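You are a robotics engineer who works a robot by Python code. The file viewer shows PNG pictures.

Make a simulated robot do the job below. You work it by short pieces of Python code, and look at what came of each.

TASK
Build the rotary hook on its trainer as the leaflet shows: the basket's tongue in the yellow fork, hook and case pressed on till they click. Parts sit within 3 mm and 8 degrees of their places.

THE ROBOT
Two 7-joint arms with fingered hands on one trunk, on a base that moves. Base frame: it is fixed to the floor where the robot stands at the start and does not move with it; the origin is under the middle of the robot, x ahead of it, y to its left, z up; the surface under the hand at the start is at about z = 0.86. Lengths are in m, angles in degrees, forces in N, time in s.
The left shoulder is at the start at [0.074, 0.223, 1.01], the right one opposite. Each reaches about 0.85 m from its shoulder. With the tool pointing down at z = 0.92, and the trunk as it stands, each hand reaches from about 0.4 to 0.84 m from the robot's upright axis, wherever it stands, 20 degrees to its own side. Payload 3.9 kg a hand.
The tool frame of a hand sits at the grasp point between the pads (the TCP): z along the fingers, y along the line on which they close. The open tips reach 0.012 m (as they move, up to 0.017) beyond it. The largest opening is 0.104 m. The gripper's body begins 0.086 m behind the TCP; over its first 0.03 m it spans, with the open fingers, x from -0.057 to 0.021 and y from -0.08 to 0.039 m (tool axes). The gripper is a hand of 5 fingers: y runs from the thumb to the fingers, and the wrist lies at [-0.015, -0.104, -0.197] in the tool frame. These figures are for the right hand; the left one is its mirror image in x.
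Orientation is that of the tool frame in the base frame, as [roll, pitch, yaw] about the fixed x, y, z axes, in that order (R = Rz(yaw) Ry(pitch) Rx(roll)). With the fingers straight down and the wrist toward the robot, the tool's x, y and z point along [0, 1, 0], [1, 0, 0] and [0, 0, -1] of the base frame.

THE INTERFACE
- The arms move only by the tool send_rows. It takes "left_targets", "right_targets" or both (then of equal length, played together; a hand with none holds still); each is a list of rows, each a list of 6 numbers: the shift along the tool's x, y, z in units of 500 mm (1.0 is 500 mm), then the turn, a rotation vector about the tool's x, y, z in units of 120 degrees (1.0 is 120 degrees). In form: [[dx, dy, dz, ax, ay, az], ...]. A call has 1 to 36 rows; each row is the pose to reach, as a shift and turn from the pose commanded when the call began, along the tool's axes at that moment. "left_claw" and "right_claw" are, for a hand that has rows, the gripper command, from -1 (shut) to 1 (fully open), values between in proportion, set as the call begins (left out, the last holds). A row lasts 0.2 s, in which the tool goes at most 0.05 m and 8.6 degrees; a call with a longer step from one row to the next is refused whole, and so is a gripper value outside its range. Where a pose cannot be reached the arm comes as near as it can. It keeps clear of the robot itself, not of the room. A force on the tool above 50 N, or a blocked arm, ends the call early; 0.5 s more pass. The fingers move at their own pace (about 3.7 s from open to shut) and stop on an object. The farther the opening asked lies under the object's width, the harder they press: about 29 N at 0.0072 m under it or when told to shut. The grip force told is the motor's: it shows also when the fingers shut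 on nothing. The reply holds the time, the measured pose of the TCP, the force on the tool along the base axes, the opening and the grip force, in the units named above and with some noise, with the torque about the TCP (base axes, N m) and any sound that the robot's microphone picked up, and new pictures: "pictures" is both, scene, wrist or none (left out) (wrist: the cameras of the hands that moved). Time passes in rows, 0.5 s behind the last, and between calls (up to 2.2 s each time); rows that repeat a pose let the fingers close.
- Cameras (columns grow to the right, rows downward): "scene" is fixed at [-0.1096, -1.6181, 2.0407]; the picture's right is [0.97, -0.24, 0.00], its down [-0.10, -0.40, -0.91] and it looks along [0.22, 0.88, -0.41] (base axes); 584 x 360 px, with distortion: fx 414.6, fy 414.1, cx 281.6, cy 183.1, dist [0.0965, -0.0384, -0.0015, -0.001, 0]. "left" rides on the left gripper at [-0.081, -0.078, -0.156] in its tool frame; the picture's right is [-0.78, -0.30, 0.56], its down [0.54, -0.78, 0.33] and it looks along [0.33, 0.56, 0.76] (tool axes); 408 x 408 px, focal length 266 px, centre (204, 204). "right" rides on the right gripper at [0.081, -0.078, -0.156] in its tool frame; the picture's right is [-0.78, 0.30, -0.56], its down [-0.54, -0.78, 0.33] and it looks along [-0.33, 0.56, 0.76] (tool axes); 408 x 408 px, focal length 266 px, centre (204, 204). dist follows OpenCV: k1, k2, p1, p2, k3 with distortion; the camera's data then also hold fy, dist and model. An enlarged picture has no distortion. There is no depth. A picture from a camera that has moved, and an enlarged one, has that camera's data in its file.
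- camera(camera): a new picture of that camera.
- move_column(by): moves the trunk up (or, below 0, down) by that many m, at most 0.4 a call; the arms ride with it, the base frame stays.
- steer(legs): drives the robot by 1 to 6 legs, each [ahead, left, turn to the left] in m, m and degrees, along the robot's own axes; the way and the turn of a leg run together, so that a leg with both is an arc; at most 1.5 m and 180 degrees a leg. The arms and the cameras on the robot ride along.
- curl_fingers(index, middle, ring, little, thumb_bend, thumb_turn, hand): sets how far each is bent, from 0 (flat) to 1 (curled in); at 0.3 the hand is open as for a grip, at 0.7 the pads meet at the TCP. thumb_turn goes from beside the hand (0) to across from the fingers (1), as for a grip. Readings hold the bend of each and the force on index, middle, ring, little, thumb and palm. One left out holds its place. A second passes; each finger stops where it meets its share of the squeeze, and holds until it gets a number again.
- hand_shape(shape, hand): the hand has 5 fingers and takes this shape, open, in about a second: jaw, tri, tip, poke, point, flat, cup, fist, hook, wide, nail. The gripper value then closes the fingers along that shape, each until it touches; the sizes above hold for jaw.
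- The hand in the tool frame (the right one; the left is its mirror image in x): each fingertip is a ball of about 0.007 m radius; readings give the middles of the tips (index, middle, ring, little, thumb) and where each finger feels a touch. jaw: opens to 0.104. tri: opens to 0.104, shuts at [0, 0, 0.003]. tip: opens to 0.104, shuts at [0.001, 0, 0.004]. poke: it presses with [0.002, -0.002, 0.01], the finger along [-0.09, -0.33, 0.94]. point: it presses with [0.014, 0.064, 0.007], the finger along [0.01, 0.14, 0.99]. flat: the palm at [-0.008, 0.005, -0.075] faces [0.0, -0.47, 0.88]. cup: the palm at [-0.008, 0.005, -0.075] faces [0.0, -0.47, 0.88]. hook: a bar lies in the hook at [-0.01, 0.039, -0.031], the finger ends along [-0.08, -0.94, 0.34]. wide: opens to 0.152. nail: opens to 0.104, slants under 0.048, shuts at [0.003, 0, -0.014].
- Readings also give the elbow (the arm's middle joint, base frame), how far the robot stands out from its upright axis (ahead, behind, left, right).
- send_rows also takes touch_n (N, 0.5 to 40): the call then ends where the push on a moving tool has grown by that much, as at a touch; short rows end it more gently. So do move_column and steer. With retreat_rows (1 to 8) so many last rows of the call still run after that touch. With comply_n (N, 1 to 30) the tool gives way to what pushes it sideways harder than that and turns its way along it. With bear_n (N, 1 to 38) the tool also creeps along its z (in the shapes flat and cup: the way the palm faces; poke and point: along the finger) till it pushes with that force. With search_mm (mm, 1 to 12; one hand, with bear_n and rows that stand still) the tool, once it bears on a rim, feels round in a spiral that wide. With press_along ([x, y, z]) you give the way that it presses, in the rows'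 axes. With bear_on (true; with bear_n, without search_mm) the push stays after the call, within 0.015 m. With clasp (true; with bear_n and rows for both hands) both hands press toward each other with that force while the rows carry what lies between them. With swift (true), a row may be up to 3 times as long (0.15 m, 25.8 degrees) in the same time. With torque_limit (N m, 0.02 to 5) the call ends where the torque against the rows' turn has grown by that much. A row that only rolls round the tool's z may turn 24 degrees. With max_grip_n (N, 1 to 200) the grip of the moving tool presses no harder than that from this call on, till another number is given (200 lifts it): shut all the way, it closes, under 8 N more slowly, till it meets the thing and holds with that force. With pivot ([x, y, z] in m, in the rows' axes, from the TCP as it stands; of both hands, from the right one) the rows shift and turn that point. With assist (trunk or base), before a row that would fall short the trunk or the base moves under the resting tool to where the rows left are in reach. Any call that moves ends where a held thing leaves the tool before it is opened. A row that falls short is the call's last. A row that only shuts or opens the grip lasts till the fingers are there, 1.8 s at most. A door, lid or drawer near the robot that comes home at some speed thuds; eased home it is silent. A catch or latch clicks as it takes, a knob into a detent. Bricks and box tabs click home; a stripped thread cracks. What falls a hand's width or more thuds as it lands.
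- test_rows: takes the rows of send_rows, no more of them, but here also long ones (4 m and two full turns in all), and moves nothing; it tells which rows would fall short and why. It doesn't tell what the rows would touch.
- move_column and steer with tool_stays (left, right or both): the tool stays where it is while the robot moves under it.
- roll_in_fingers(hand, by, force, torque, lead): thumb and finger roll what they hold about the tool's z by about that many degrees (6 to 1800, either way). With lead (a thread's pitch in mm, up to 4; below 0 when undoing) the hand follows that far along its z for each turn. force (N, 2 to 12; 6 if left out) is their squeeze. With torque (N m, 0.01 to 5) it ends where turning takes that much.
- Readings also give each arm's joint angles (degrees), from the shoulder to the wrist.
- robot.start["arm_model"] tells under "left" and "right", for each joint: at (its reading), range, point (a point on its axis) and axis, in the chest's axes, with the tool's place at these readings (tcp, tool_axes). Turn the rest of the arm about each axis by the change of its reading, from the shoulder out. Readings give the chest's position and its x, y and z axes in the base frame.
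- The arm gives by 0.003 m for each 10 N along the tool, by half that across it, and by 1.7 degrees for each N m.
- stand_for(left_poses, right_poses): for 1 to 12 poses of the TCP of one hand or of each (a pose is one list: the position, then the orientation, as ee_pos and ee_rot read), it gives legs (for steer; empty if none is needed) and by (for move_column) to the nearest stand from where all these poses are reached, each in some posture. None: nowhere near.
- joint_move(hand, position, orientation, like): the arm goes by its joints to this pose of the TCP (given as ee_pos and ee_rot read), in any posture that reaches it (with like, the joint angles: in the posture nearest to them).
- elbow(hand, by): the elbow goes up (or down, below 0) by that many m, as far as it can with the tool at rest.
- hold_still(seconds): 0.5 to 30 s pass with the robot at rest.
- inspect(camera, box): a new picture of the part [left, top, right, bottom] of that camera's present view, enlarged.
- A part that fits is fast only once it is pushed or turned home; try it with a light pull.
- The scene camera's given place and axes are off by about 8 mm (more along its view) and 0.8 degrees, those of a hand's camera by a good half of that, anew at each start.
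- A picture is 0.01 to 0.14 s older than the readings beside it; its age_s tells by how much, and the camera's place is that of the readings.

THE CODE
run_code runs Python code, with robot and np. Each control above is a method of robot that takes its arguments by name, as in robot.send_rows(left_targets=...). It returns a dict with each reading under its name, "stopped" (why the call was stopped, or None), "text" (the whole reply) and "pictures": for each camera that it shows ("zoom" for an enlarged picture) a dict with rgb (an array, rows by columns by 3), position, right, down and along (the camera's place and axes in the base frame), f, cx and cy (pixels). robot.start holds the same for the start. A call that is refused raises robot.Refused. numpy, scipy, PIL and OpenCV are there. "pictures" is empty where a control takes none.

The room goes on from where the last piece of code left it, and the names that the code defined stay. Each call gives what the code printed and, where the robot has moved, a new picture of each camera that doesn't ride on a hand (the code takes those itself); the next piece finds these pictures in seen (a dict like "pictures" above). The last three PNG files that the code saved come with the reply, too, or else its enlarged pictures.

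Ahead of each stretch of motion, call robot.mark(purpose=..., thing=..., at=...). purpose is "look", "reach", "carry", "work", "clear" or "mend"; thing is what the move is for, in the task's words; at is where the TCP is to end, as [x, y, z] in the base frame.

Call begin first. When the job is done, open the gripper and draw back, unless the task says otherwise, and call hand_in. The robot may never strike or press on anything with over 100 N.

Request:
begin()

```text
The code runs in /workdir/runs/start0.
clock: 0.0
left_ee_pos: [0.5042, -0.0012, 1.1955]
left_ee_rot: [-180.0, 0.0, 90.1]
left_force: [-0.3, 0.7, 1.0]
left_torque: [-0.02, -0.04, 0.0]
left_opening: 0.1036
left_grip_force: 0.1
left_shape: jaw
left_bend: [0.3, 0.3, 0.3, 0.3, 0.3, 0.97]
left_finger forces: [0.0, 0.0, 0.0, 0.1, 0.0, 0.0]
left_fingertips: [[-0.0066, 0.0573, 0.0033], [0.0108, 0.058, 0.0043], [0.0282, 0.0609, -0.001], [0.0426, 0.0567, -0.019], [-0.0004, -0.0582, 0.0018]]
left_joint angles: [135.9, 5.9, -60.5, 68.4, 74.4, -115.2, 58.1]
left_elbow: [0.3438, 0.2378, 1.1961]
right_ee_pos: [0.3704, -0.3432, 1.1852]
right_ee_rot: [-179.8, -0.1, 89.9]
right_force: [-0.2, 0.9, 0.1]
right_torque: [-0.01, 0.03, -0.01]
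right_opening: 0.1039
right_grip_force: 0.0
right_shape: jaw
right_bend: [0.3, 0.3, 0.3, 0.3, 0.3, 0.97]
right_finger forces: [0.0, 0.0, 0.0, 0.1, 0.0, 0.0]
right_fingertips: [[0.0063, 0.0574, 0.0026], [-0.01, 0.0593, 0.0044], [-0.0271, 0.0594, -0.0004], [-0.0433, 0.0568, -0.0189], [0.0001, -0.0593, 0.0024]]
right_joint angles: [22.5, 124.5, 39.0, 99.0, -59.2, 91.3, -151.2]
right_elbow: [0.0575, -0.4867, 1.2059]
trunk travel left (down, up): [-0.14, 0.251]
robot x, y, heading: [-0.0028, 0.0016, 0.0]
stands out: [0.58, 0.435, 0.315, 0.567]
chest position: [0.0372, -0.0019, 1.0183]
chest axes: [[0.9746, 0.0004, -0.2239], [0.0, 1.0, 0.0017], [0.2239, -0.0016, 0.9746]]
at 0 s; pictures: scene
```

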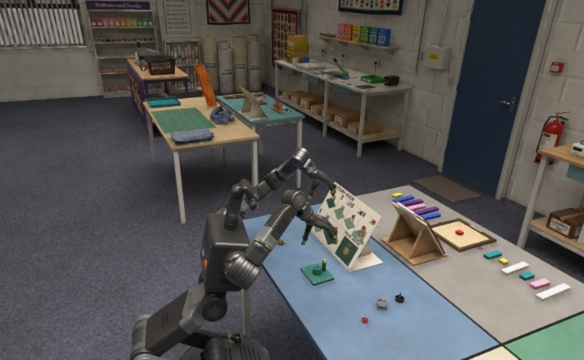

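```python
from PIL import Image
import json
def save(p,name,scale=1):
    im=Image.fromarray(np.asarray(p['rgb']).astype(np.uint8))
    if scale!=1: im=im.resize((int(im.width*scale),int(im.height*scale)),Image.LANCZOS)
    im.save(name)
print({k:(v if k not in('pictures','text','arm_model') else '..') for k,v in robot.start.items()})
print(robot.start['arm_model'])
r=robot.inspect(camera='scene',box=[300,170,400,280]); print(r['text']); save(r['pictures']['zoom'],'z1.png'); print(r['pictures']['zoom']['rgb'].shape)
r=robot.camera(camera='left'); save(r['pictures']['left'],'l.png',2)
r=robot.camera(camera='right'); save(r['pictures']['right'],'r.png',2)
print(r['text'])
```

```text
{'stopped': None, 'text': '..', 'clock': 0.0, 'left_ee_pos': [0.5042, -0.0012, 1.1955], 'left_ee_rot': [-180.0, 0.0, 90.1], 'left_force': [-0.3, 0.7, 1.0], 'left_torque': [-0.02, -0.04, 0.0], 'left_opening': 0.1036, 'left_grip_force': 0.1, 'left_shape': 'jaw', 'left_bend': [0.3, 0.3, 0.3, 0.3, 0.3, 0.97], 'left_finger forces': [0.0, 0.0, 0.0, 0.1, 0.0, 0.0], 'left_fingertips': [[-0.0066, 0.0573, 0.0033], [0.0108, 0.058, 0.0043], [0.0282, 0.0609, -0.001], [0.0426, 0.0567, -0.019], [-0.0004, -0.0582, 0.0018]], 'left_joint angles': [135.9, 5.9, -60.5, 68.4, 74.4, -115.2, 58.1], 'left_elbow': [0.3438, 0.2378, 1.1961], 'right_ee_pos': [0.3704, -0.3432, 1.1852], 'right_ee_rot': [-179.8, -0.1, 89.9], 'right_force': [-0.2, 0.9, 0.1], 'right_torque': [-0.01, 0.03, -0.01], 'right_opening': 0.1039, 'right_grip_force': 0.0, 'right_shape': 'jaw', 'right_bend': [0.3, 0.3, 0.3, 0.3, 0.3, 0.97], 'right_finger forces': [0.0, 0.0, 0.0, 0.1, 0.0, 0.0], 'right_fingertips': [[0.0063, 0.0574, 0.0026], [-0.01, 0.0593, 0.0044], [-0.0271, 0.0594, -0.0004], [-0.0433, 0.0568, -0.0189], [0.0001, -0.0593, 0.0024]], 'right_joint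 angles': [22.5, 124.5, 39.0, 99.0, -59.2, 91.3, -151.2], 'right_elbow': [0.0575, -0.4867, 1.2059], 'trunk travel left (down, up)': [-0.14, 0.251], 'robot x, y, heading': [-0.0028, 0.0016, 0.0], 'stands out': [0.58, 0.435, 0.315, 0.567], 'chest position': [0.0372, -0.0019, 1.0183], 'chest axes': [[0.9746, 0.0004, -0.2239], [0.0, 1.0, 0.0017], [0.2239, -0.0016, 0.9746]], 'pictures': '..', 'arm_model': '..'}
{'left': {'at': [135.91, 5.85, -60.46, 68.36, 74.44, -115.21, 58.05], 'range': [[-66.0, 170.0], [-23.0, 147.0], [-147.0, 147.0], [2.0, 144.0], [-164.0, 164.0], [-115.0, 115.0], [-172.0, 172.0]], 'point': [[0.0386, 0.1552, 0.0001], [0.0386, 0.2247, 0.0], [0.1066, 0.2349, 0.0703], [0.2592, 0.2411, 0.2425], [0.2725, 0.1753, 0.315], [0.2689, 0.0179, 0.4472], [0.311, 0.0178, 0.4118]], 'axis': [[-0.0004, -1.0, 0.0016], [-0.7192, 0.0014, 0.6948], [-0.6913, -0.1029, -0.7152], [0.6604, -0.4916, -0.5676], [0.0176, 0.7658, -0.6428], [-0.5459, -0.5313, -0.6479], [-0.7653, 0.0016, 0.6436]], 'slides': [False, False, False, False, False, False, False], 'tcp': [0.4149, 0.0024, 0.2784], 'tool_axes': [[-0.0004, 1.0, -0.0029], [0.9746, 0.001, 0.2239], [0.2239, -0.0027, -0.9746]]}, 'right': {'at': [22.48, 124.52, 38.95, 98.98, -59.21, 91.3, -151.22], 'range': [[-66.0, 170.0], [-23.0, 147.0], [-147.0, 147.0], [2.0, 144.0], [-164.0, 164.0], [-115.0, 115.0], [-172.0, 172.0]], 'point': [[0.0385, -0.1518, 0.0006], [0.0385, -0.2214, 0.0008], [0.0171, -0.3022, 0.0523], [-0.0225, -0.4838, 0.1881], [0.0278, -0.4524, 0.2672], [0.1403, -0.3534, 0.408], [0.1824, -0.3535, 0.3726]], 'axis': [[-0.0004, -1.0, 0.0016], [-0.9235, -0.0003, -0.3836], [-0.2177, -0.823, 0.5246], [-0.8262, 0.4415, 0.3498], [0.5472, 0.4814, 0.6847], [-0.308, 0.8764, -0.3701], [0.7656, -0.0026, -0.6433]], 'slides': [False, False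, False, False, False, False, False], 'tcp': [0.2864, -0.339, 0.2392], 'tool_axes': [[0.002, 1.0, -0.0017], [0.9745, -0.0016, 0.2243], [0.2243, -0.0021, -0.9745]]}}
3.28 times; it has an f, cx and cy of its own
(359, 584, 3)
taken
at 0 s; pictures: z1.png, l.png, r.png
```

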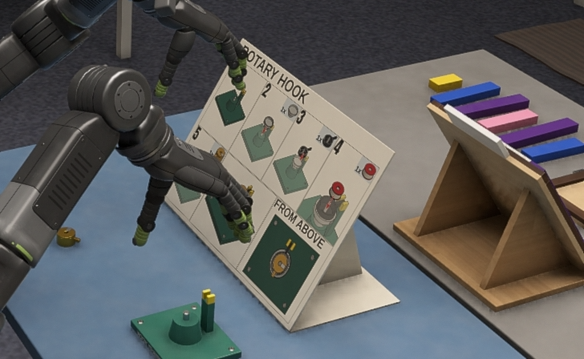

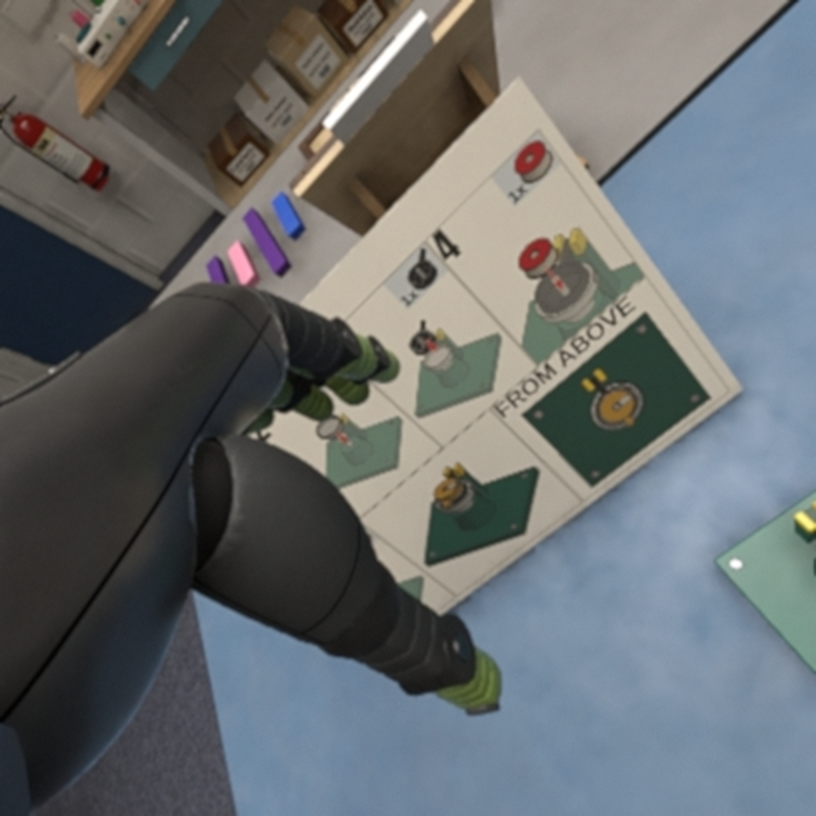

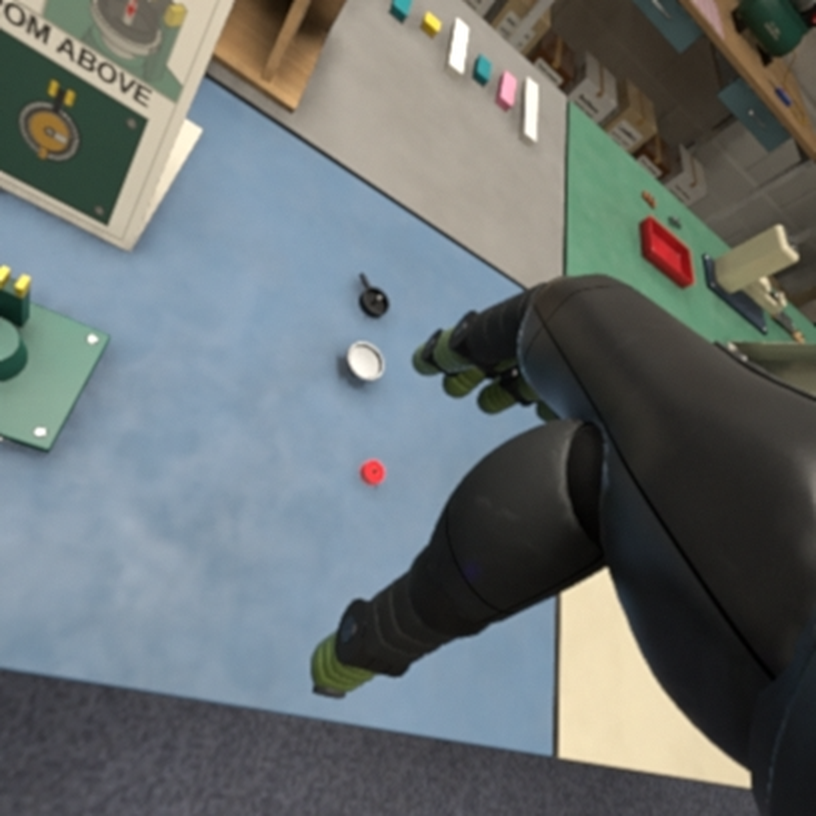

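```python
def zoom(cam,box,name,scale=2):
    r=robot.inspect(camera=cam,box=box); p=r['pictures']['zoom']; save(p,name,scale); print(r['text'],p['rgb'].shape); return p
a=zoom('scene',[325,178,385,232],'z1.png')
b=zoom('left',[140,110,260,230],'z2.png')
c=zoom('left',[240,60,340,180],'z3.png')
```

```text
6.67 times; it has an f, cx and cy of its own (359, 584, 3)
3.40 times; it has an f, cx and cy of its own (408, 408, 3)
3.40 times; it has an f, cx and cy of its own (408, 408, 3)
at 0 s; pictures: z1.png, z2.png, z3.png
```

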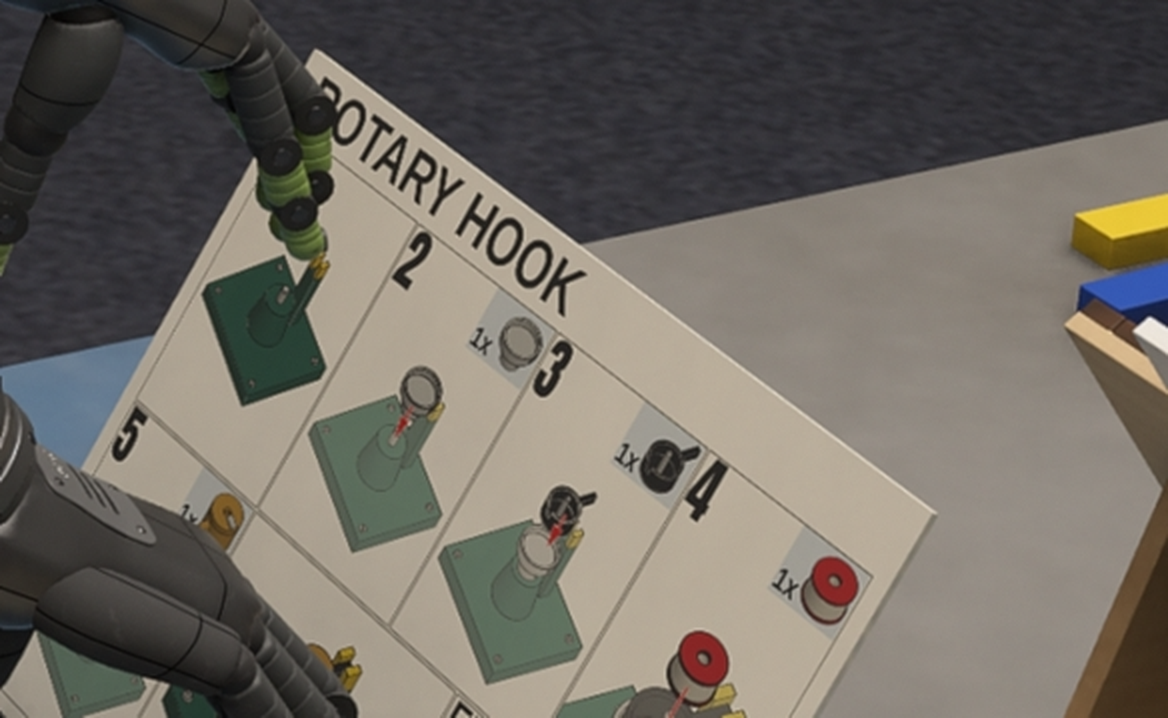

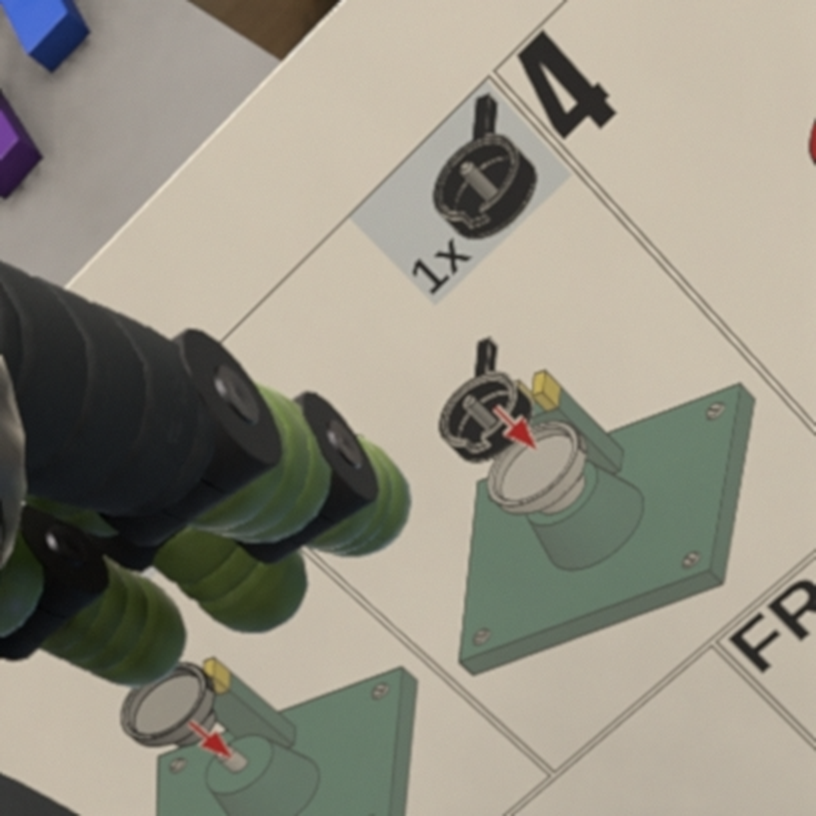

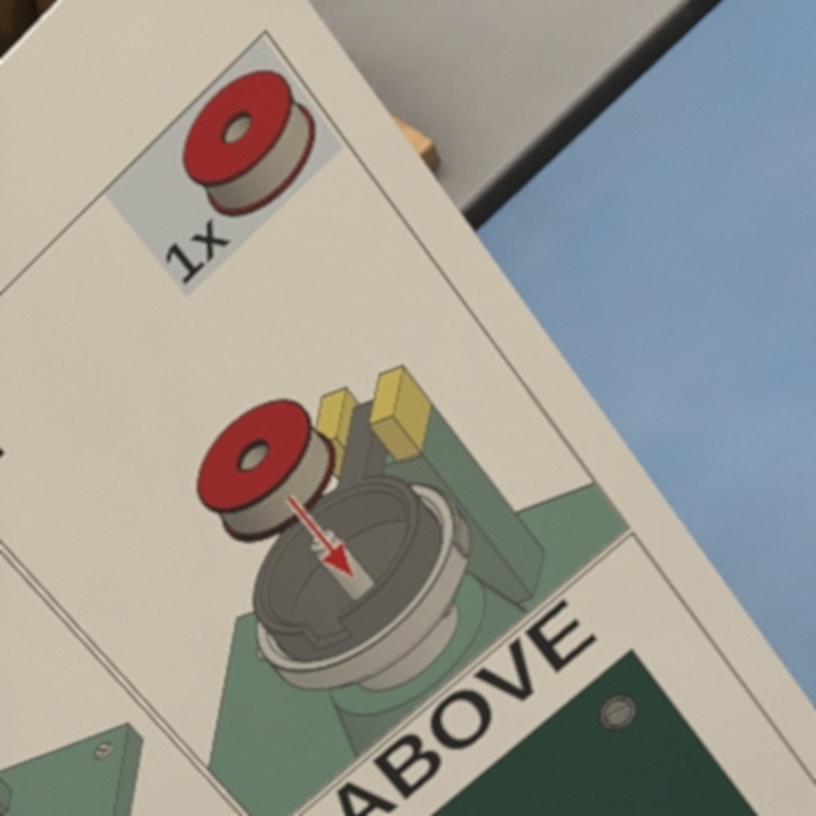

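```python
a=zoom('scene',[305,200,365,260],'z1.png')
b=zoom('left',[195,215,275,295],'z2.png')
c=zoom('left',[274,167,342,235],'z3.png')
```

```text
6.00 times; it has an f, cx and cy of its own (359, 584, 3)
5.10 times; it has an f, cx and cy of its own (408, 408, 3)
6.00 times; it has an f, cx and cy of its own (408, 408, 3)
at 0 s; pictures: z1.png, z2.png, z3.png
```

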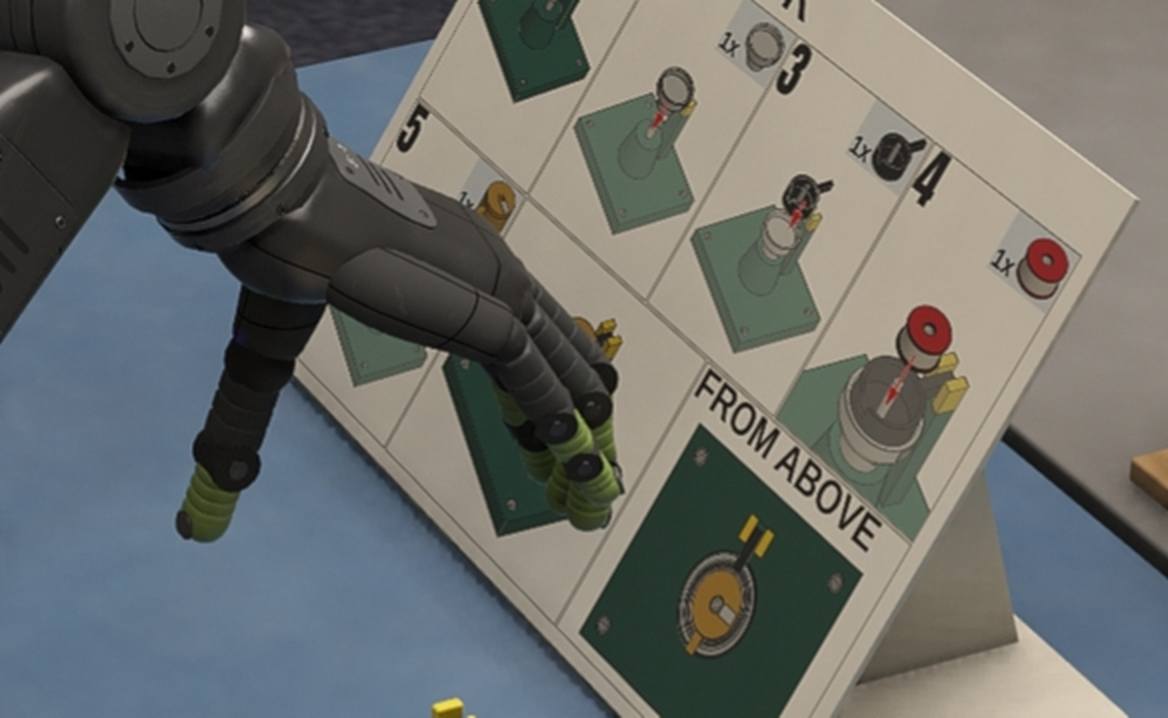

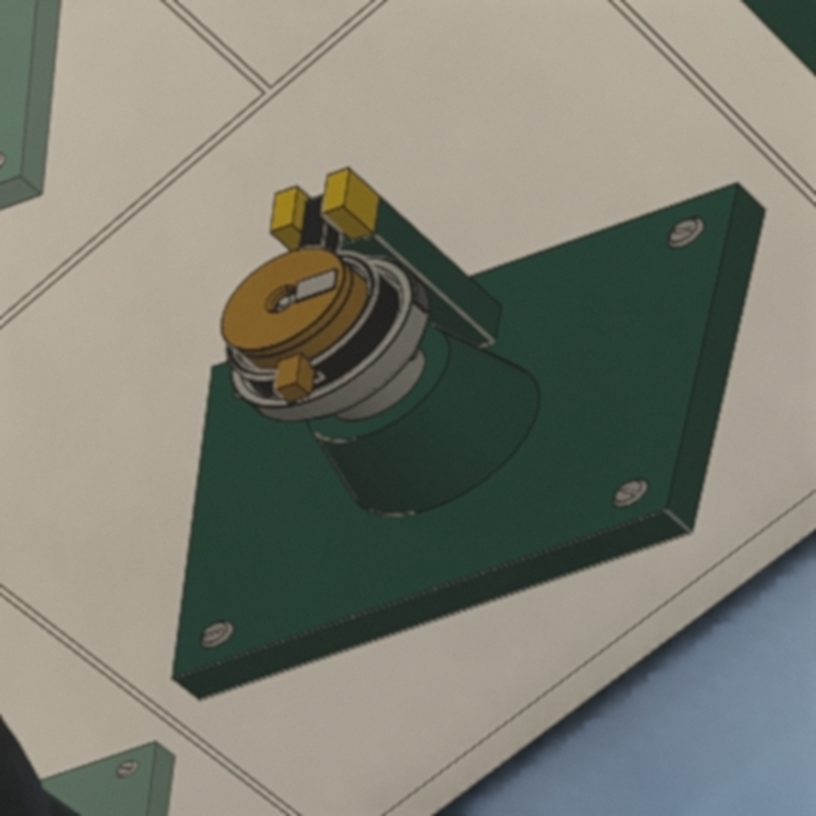

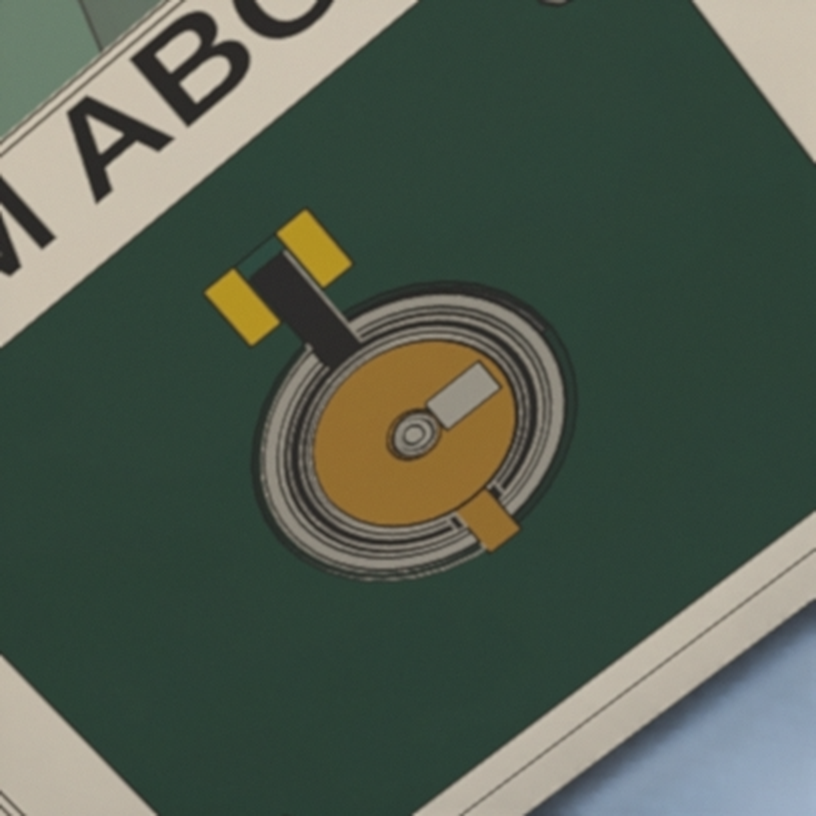

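```python
a=zoom('scene',[345,280,425,335],'z1.png')
b=zoom('right',[150,130,218,198],'z2.png')
c=zoom('scene',[265,230,345,290],'z3.png')
```

```text
6.60 times; it has an f, cx and cy of its own (359, 584, 3)
6.00 times; it has an f, cx and cy of its own (408, 408, 3)
6.03 times; it has an f, cx and cy of its own (359, 584, 3)
at 0 s; pictures: z1.png, z2.png, z3.png
```

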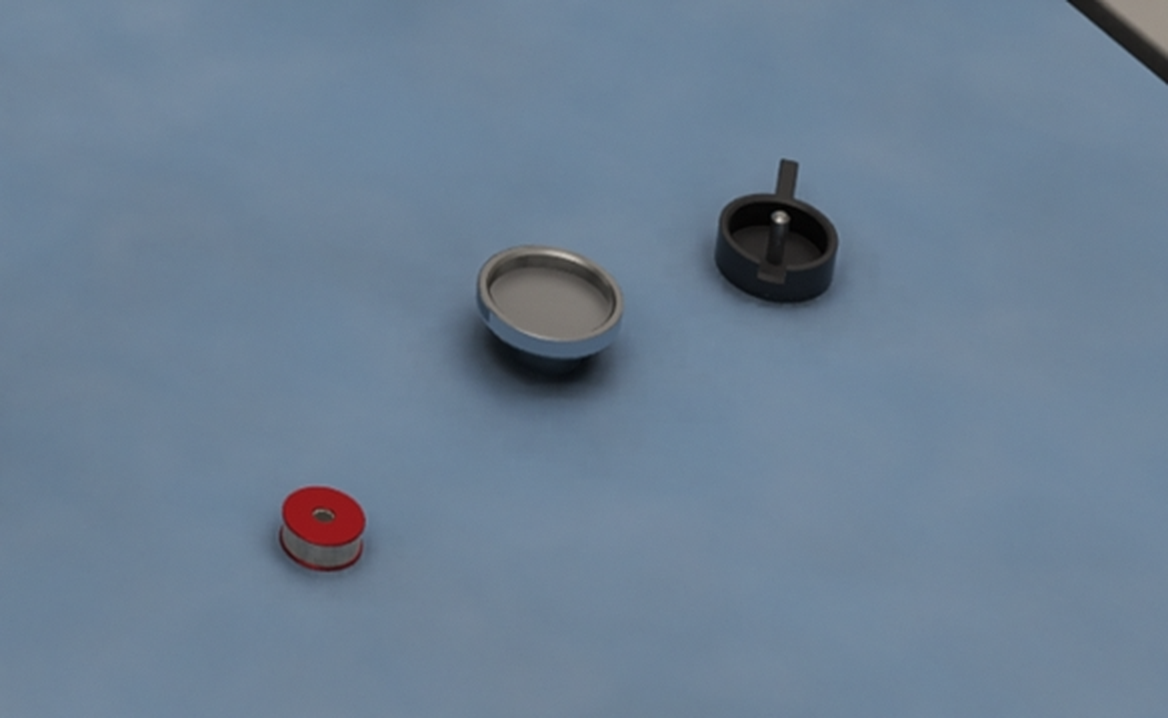

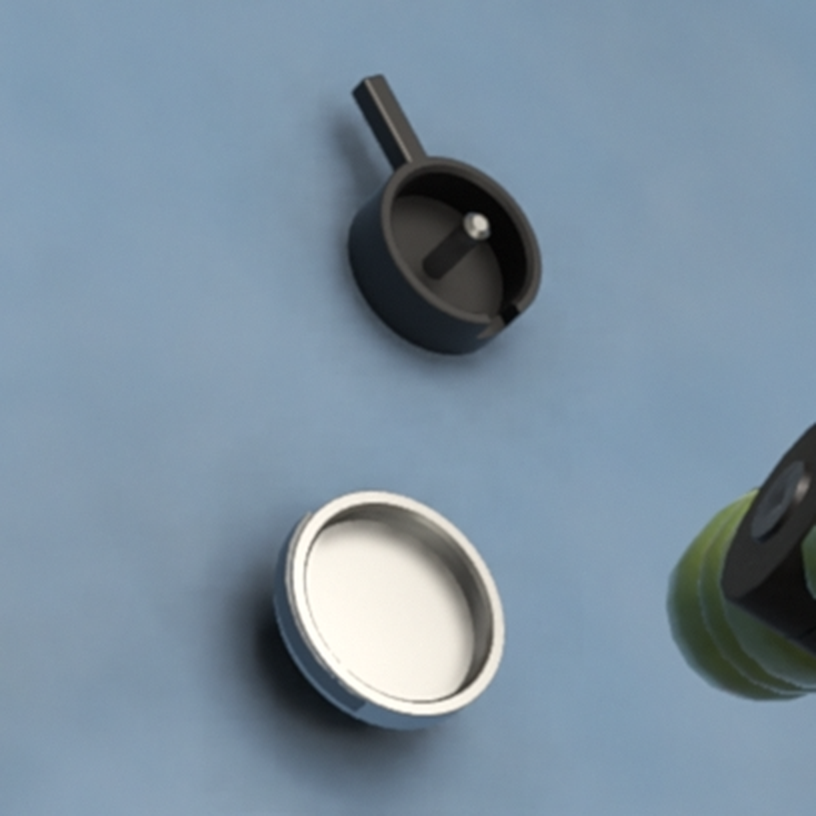

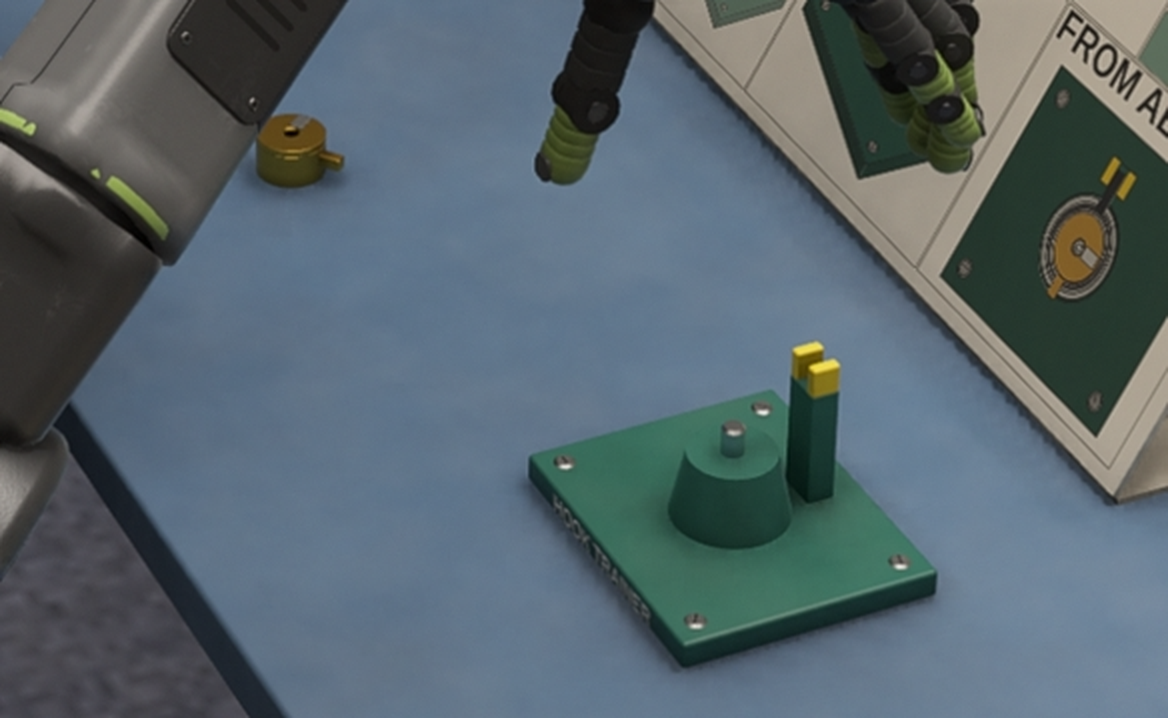

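```python
from scipy.spatial.transform import Rotation as Rot
from scipy.optimize import least_squares
import cv2
def ray(p,u,v,s=2):
    # u,v in the saved (scaled) picture
    u=(u+0.5)/s-0.5; v=(v+0.5)/s-0.5
    d=np.array(p['along'])+np.array(p['right'])*(u-p['cx'])/p['f']+np.array(p['down'])*(v-p['cy'])/p.get('fy',p['f'])
    return np.array(p['position']),d/np.linalg.norm(d)
def onz(p,u,v,z,s=2):
    o,d=ray(p,u,v,s); return o+d*(z-o[2])/d[2]
def proj(p,X,s=2):
    X=np.atleast_2d(X)-np.array(p['position'])
    z=X@np.array(p['along'])
    u=p['cx']+p['f']*(X@np.array(p['right']))/z; v=p['cy']+p.get('fy',p['f'])*(X@np.array(p['down']))/z
    return np.c_[(u+0.5)*s-0.5,(v+0.5)*s-0.5]
def tri(rays):
    A=np.zeros((3,3));b=np.zeros(3)
    for o,d in rays:
        M=np.eye(3)-np.outer(d,d);A+=M;b+=M@o
    X=np.linalg.solve(A,b)
    return X,[np.linalg.norm(np.cross(X-o,d)) for o,d in rays]
np.set_printoptions(precision=4,suppress=True)
S_parts,R_parts,S_tr=a,b,c
print({k:v for k,v in a.items() if k!='rgb'});print({k:v for k,v in b.items() if k!='rgb'})
print('pin top',tri([ray(a,780,217),ray(b,476,225)]))
print('hook top',tri([ray(a,550,294),ray(b,398,603)]))
print('tongue tip',tri([ray(a,789,161),ray(b,373,78)]))
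R_tr=zoom('right',[0,120,110,230],'z1.png')
R_bob=zoom('right',[152,202,220,270],'z2.png')
R_lf=zoom('right',[0,30,68,98],'z3.png')
```

```text
{'position': array([-0.1096, -1.6181,  2.0407]), 'right': array([ 0.9717, -0.2363,  0.    ]), 'down': array([-0.0978, -0.4023, -0.9103]), 'along': array([ 0.2151,  0.8845, -0.414 ]), 'f': 2735.2, 'cx': -381.5, 'cy': -631.9, 'age_s': 0.035}
{'position': array([ 0.2934, -0.262 ,  1.3408]), 'right': array([ 0.2944, -0.7769,  0.5565]), 'down': array([-0.7772, -0.5334, -0.3337]), 'along': array([ 0.5562, -0.3343, -0.7609]), 'f': 1593.6, 'cx': 324.0, 'cy': 444.0, 'age_s': 0.045}
pin top (array([ 0.7105, -0.3742,  0.8931]), [np.float64(0.01343593206716137), np.float64(0.013435932067161462)])
hook top (array([ 0.6241, -0.3913,  0.8926]), [np.float64(0.014244940499942297), np.float64(0.014244940499942177)])
tongue tip (array([ 0.7297, -0.3446,  0.8886]), [np.float64(0.013289393561366138), np.float64(0.013289393561365955)])
3.71 times; it has an f, cx and cy of its own (408, 408, 3)
6.00 times; it has an f, cx and cy of its own (408, 408, 3)
6.00 times; it has an f, cx and cy of its own (408, 408, 3)
at 0 s; pictures: z1.png, z2.png, z3.png
```

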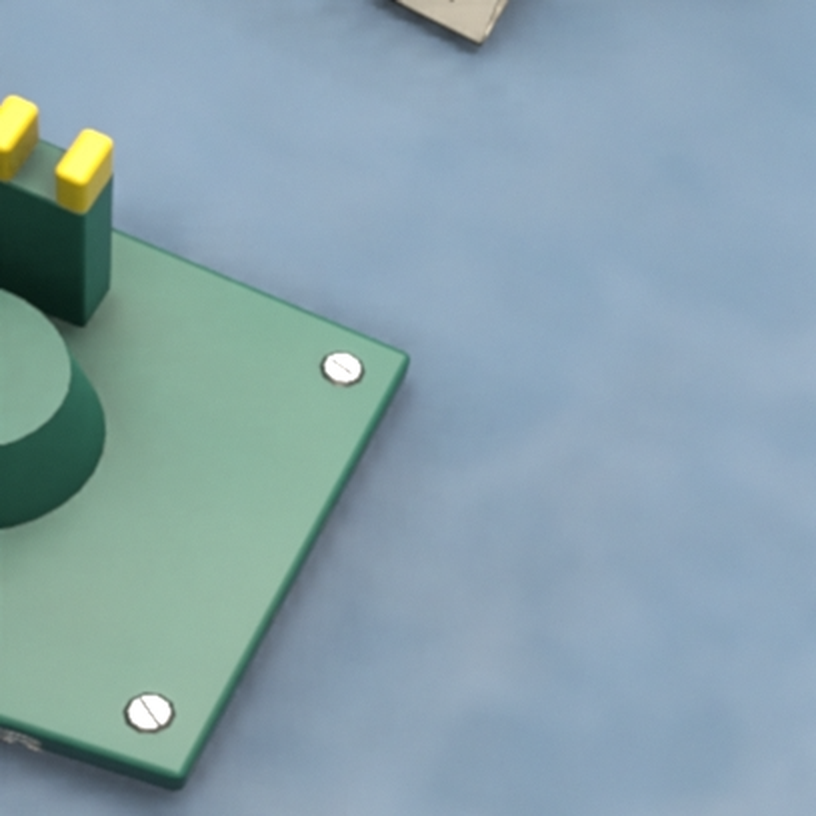

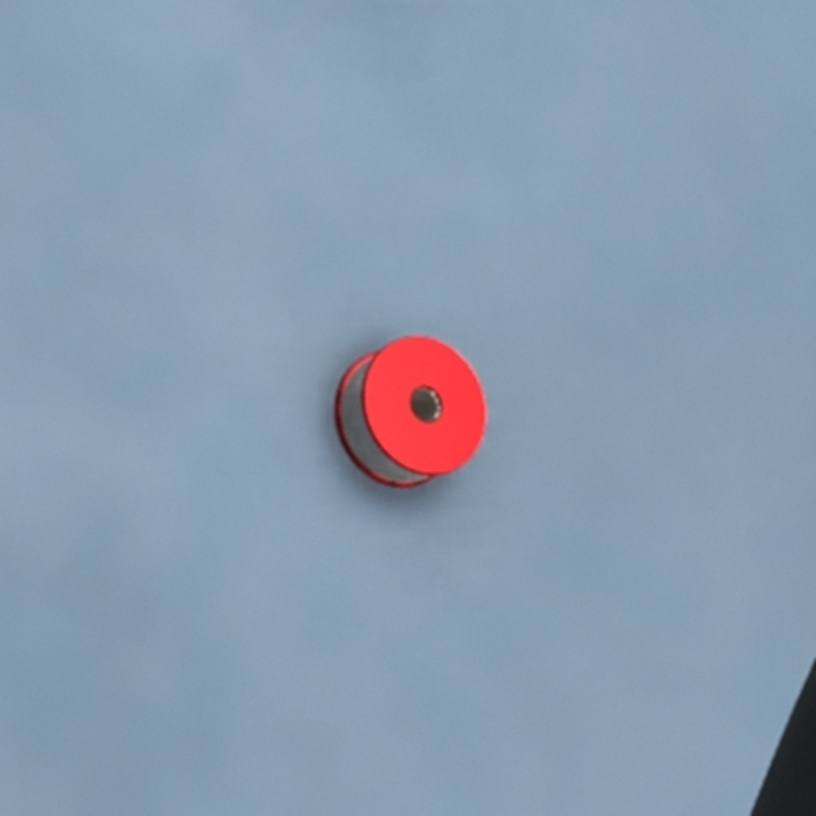

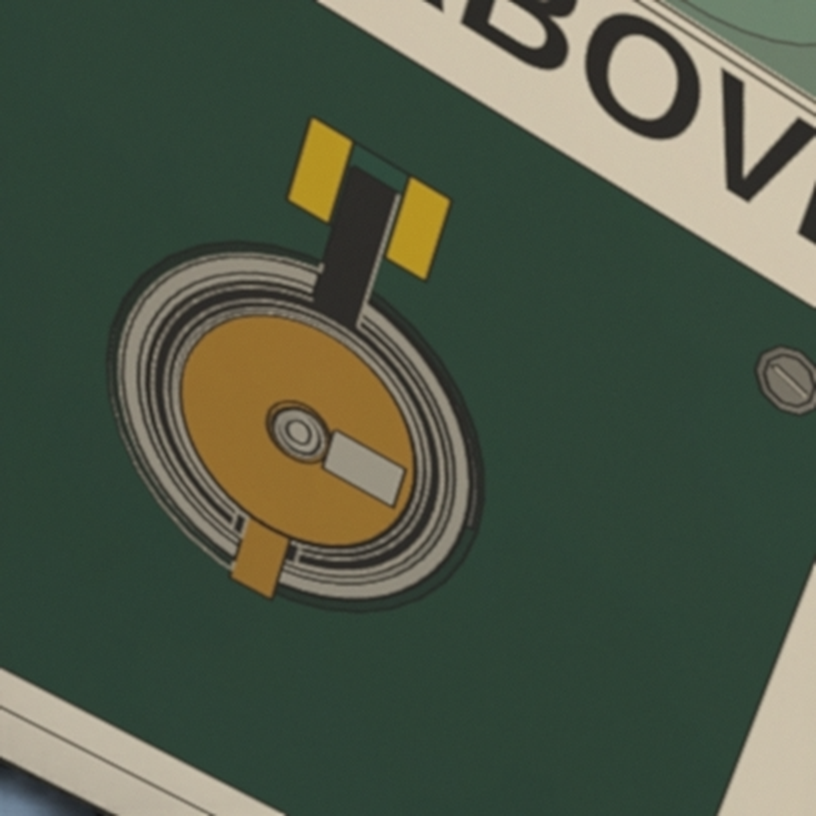

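```python
def zavg(cam,box,name,n=4,scale=2,crop=None,gamma=1):
    ps=[robot.inspect(camera=cam,box=box)['pictures']['zoom'] for i in range(n)]
    p=dict(ps[0]); p['rgb']=np.mean([q['rgb'].astype(float) for q in ps],0)
    for k in('position','right','down','along'): p[k]=np.mean([q[k] for q in ps],0)
    p['spread']=np.std([q['position'] for q in ps],0)
    if name: show(p,name,scale,crop,gamma)
    return p
def show(p,name,scale=2,crop=None,gamma=1):
    a=255*(np.clip(p['rgb'],0,255)/255.)**gamma
    if crop: a=a[crop[1]:crop[3],crop[0]:crop[2]]
    save({'rgb':a},name,scale)
L1=zavg('left',[274,167,342,235],'z1.png',6,4,[90,90,310,310],0.6)
print(L1['spread'])
L2=zavg('left',[250,110,318,178],'z2.png',6,2.4)
L3=zavg('left',[150,160,230,240],'z3.png',6,2.4)
```

```text
[0. 0. 0.]
at 0 s; pictures: z1.png, z2.png, z3.png
```

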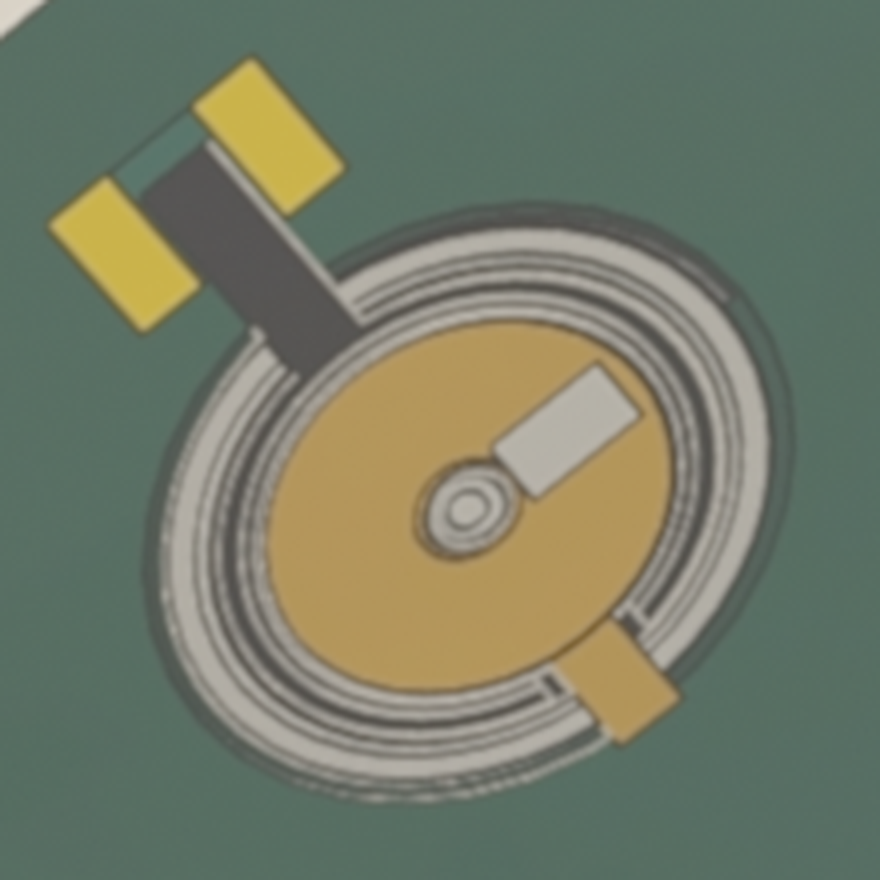

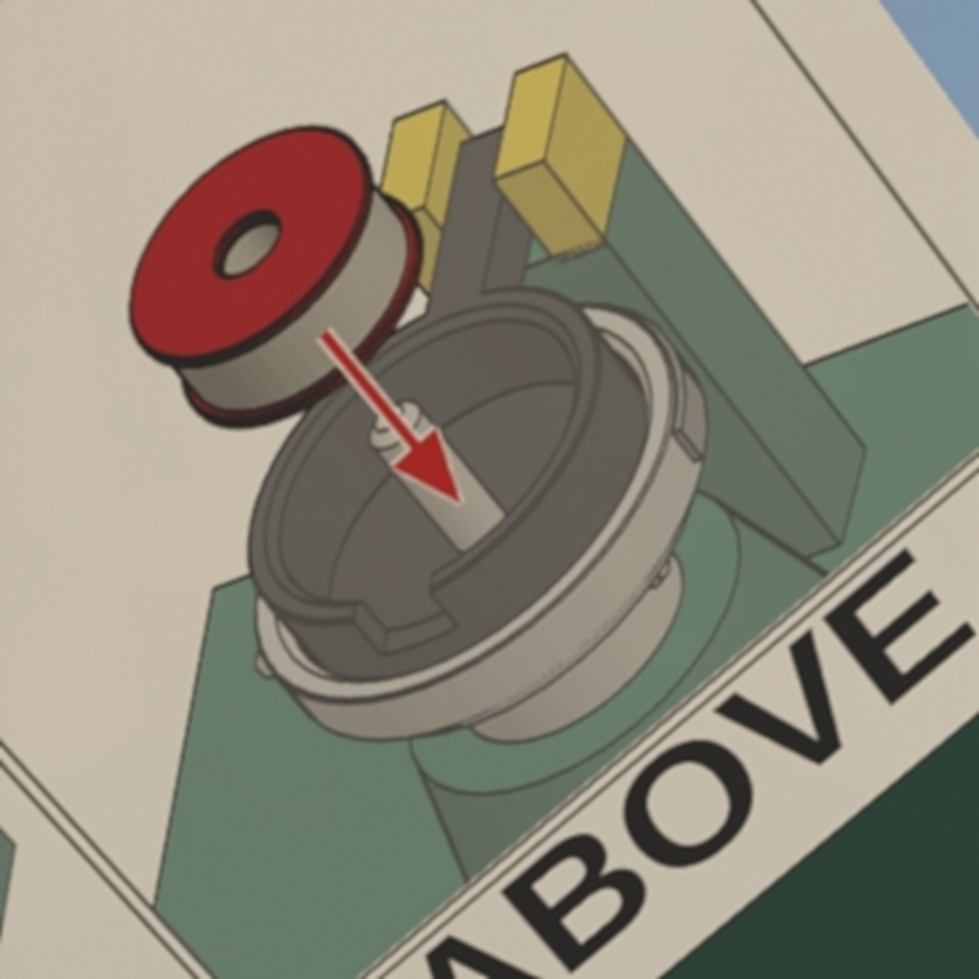

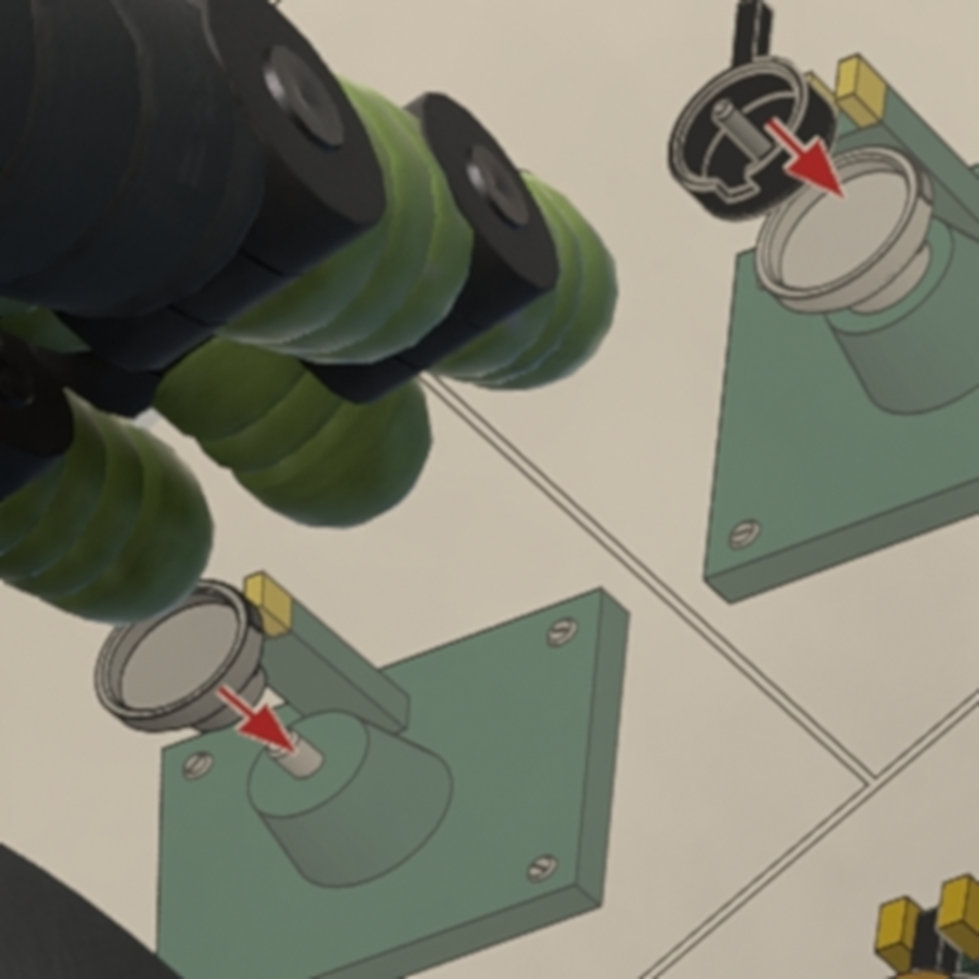

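```python
b=R_parts
zt=0.881
C=onz(b,398,603,zt); print('hook',C)
for uv in[(311,513),(366,703)]:
    P=onz(b,*uv,zt-0.001); d=P-C; print(P,np.degrees(np.arctan2(d[1],d[0])),np.hypot(*d[:2]))
Cb=onz(b,462,240,0.874);T=onz(b,373,78,0.874);d=T-Cb;print('basket',Cb,np.degrees(np.arctan2(d[1],d[0])),np.hypot(*d[:2]))
print('bobbin',onz(R_bob,426,404,0.871))
s1=onz(R_tr,342,367,0.871);s2=onz(R_tr,149,711,0.871);d=s1-s2;print(s1,s2,np.degrees(np.arctan2(d[1],d[0])),np.hypot(*d[:2]))
for n,uv,z in[('s1',(899,561),.871),('s2',(695,621),.871),('s3',(564,462),.871),('s4',(762,408),.871),('shaft',(733,427),.91),('case',(292,131),.877),('casefinger',(341,158),.872)]:
    print(n,onz(S_tr,*uv,z))
print(onz(S_parts,550,294,zt),onz(S_parts,323,515,.871))
Sh=zavg('scene',[362,284,402,324],'z1.png',6,3,[150,60,450,300])
Sc=zavg('scene',[251,213,311,273],'z2.png',6,8,[242,130,342,230])
St=zavg('scene',[288,242,348,302],'z3.png',6,4,[170,70,420,290])
```

```text
hook [ 0.6511 -0.3958  0.881 ]
[ 0.6574 -0.3737  0.88  ] 73.99789711455018 0.023003703174660176
[ 0.6286 -0.3986  0.88  ] -172.94834957309382 0.022603092323873666
basket [ 0.7419 -0.378   0.874 ] 56.02694420166097 0.037662856871312704
bobbin [ 0.5439 -0.4585  0.871 ]
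[ 0.5095 -0.1736  0.871 ] [ 0.422  -0.1891  0.871 ] 10.023147432618446 0.08891777916281522
s1 [ 0.4743 -0.1711  0.871 ]
s2 [ 0.3883 -0.1872  0.871 ]
s3 [ 0.3688 -0.0813  0.871 ]
s4 [ 0.455  -0.0657  0.871 ]
shaft [ 0.4216 -0.1265  0.91  ]
case [0.3195 0.1663 0.877 ]
casefinger [0.3368 0.1482 0.872 ]
[ 0.6147 -0.3893  0.881 ] [ 0.5101 -0.4535  0.871 ]
at 0 s; pictures: z1.png, z2.png, z3.png
```

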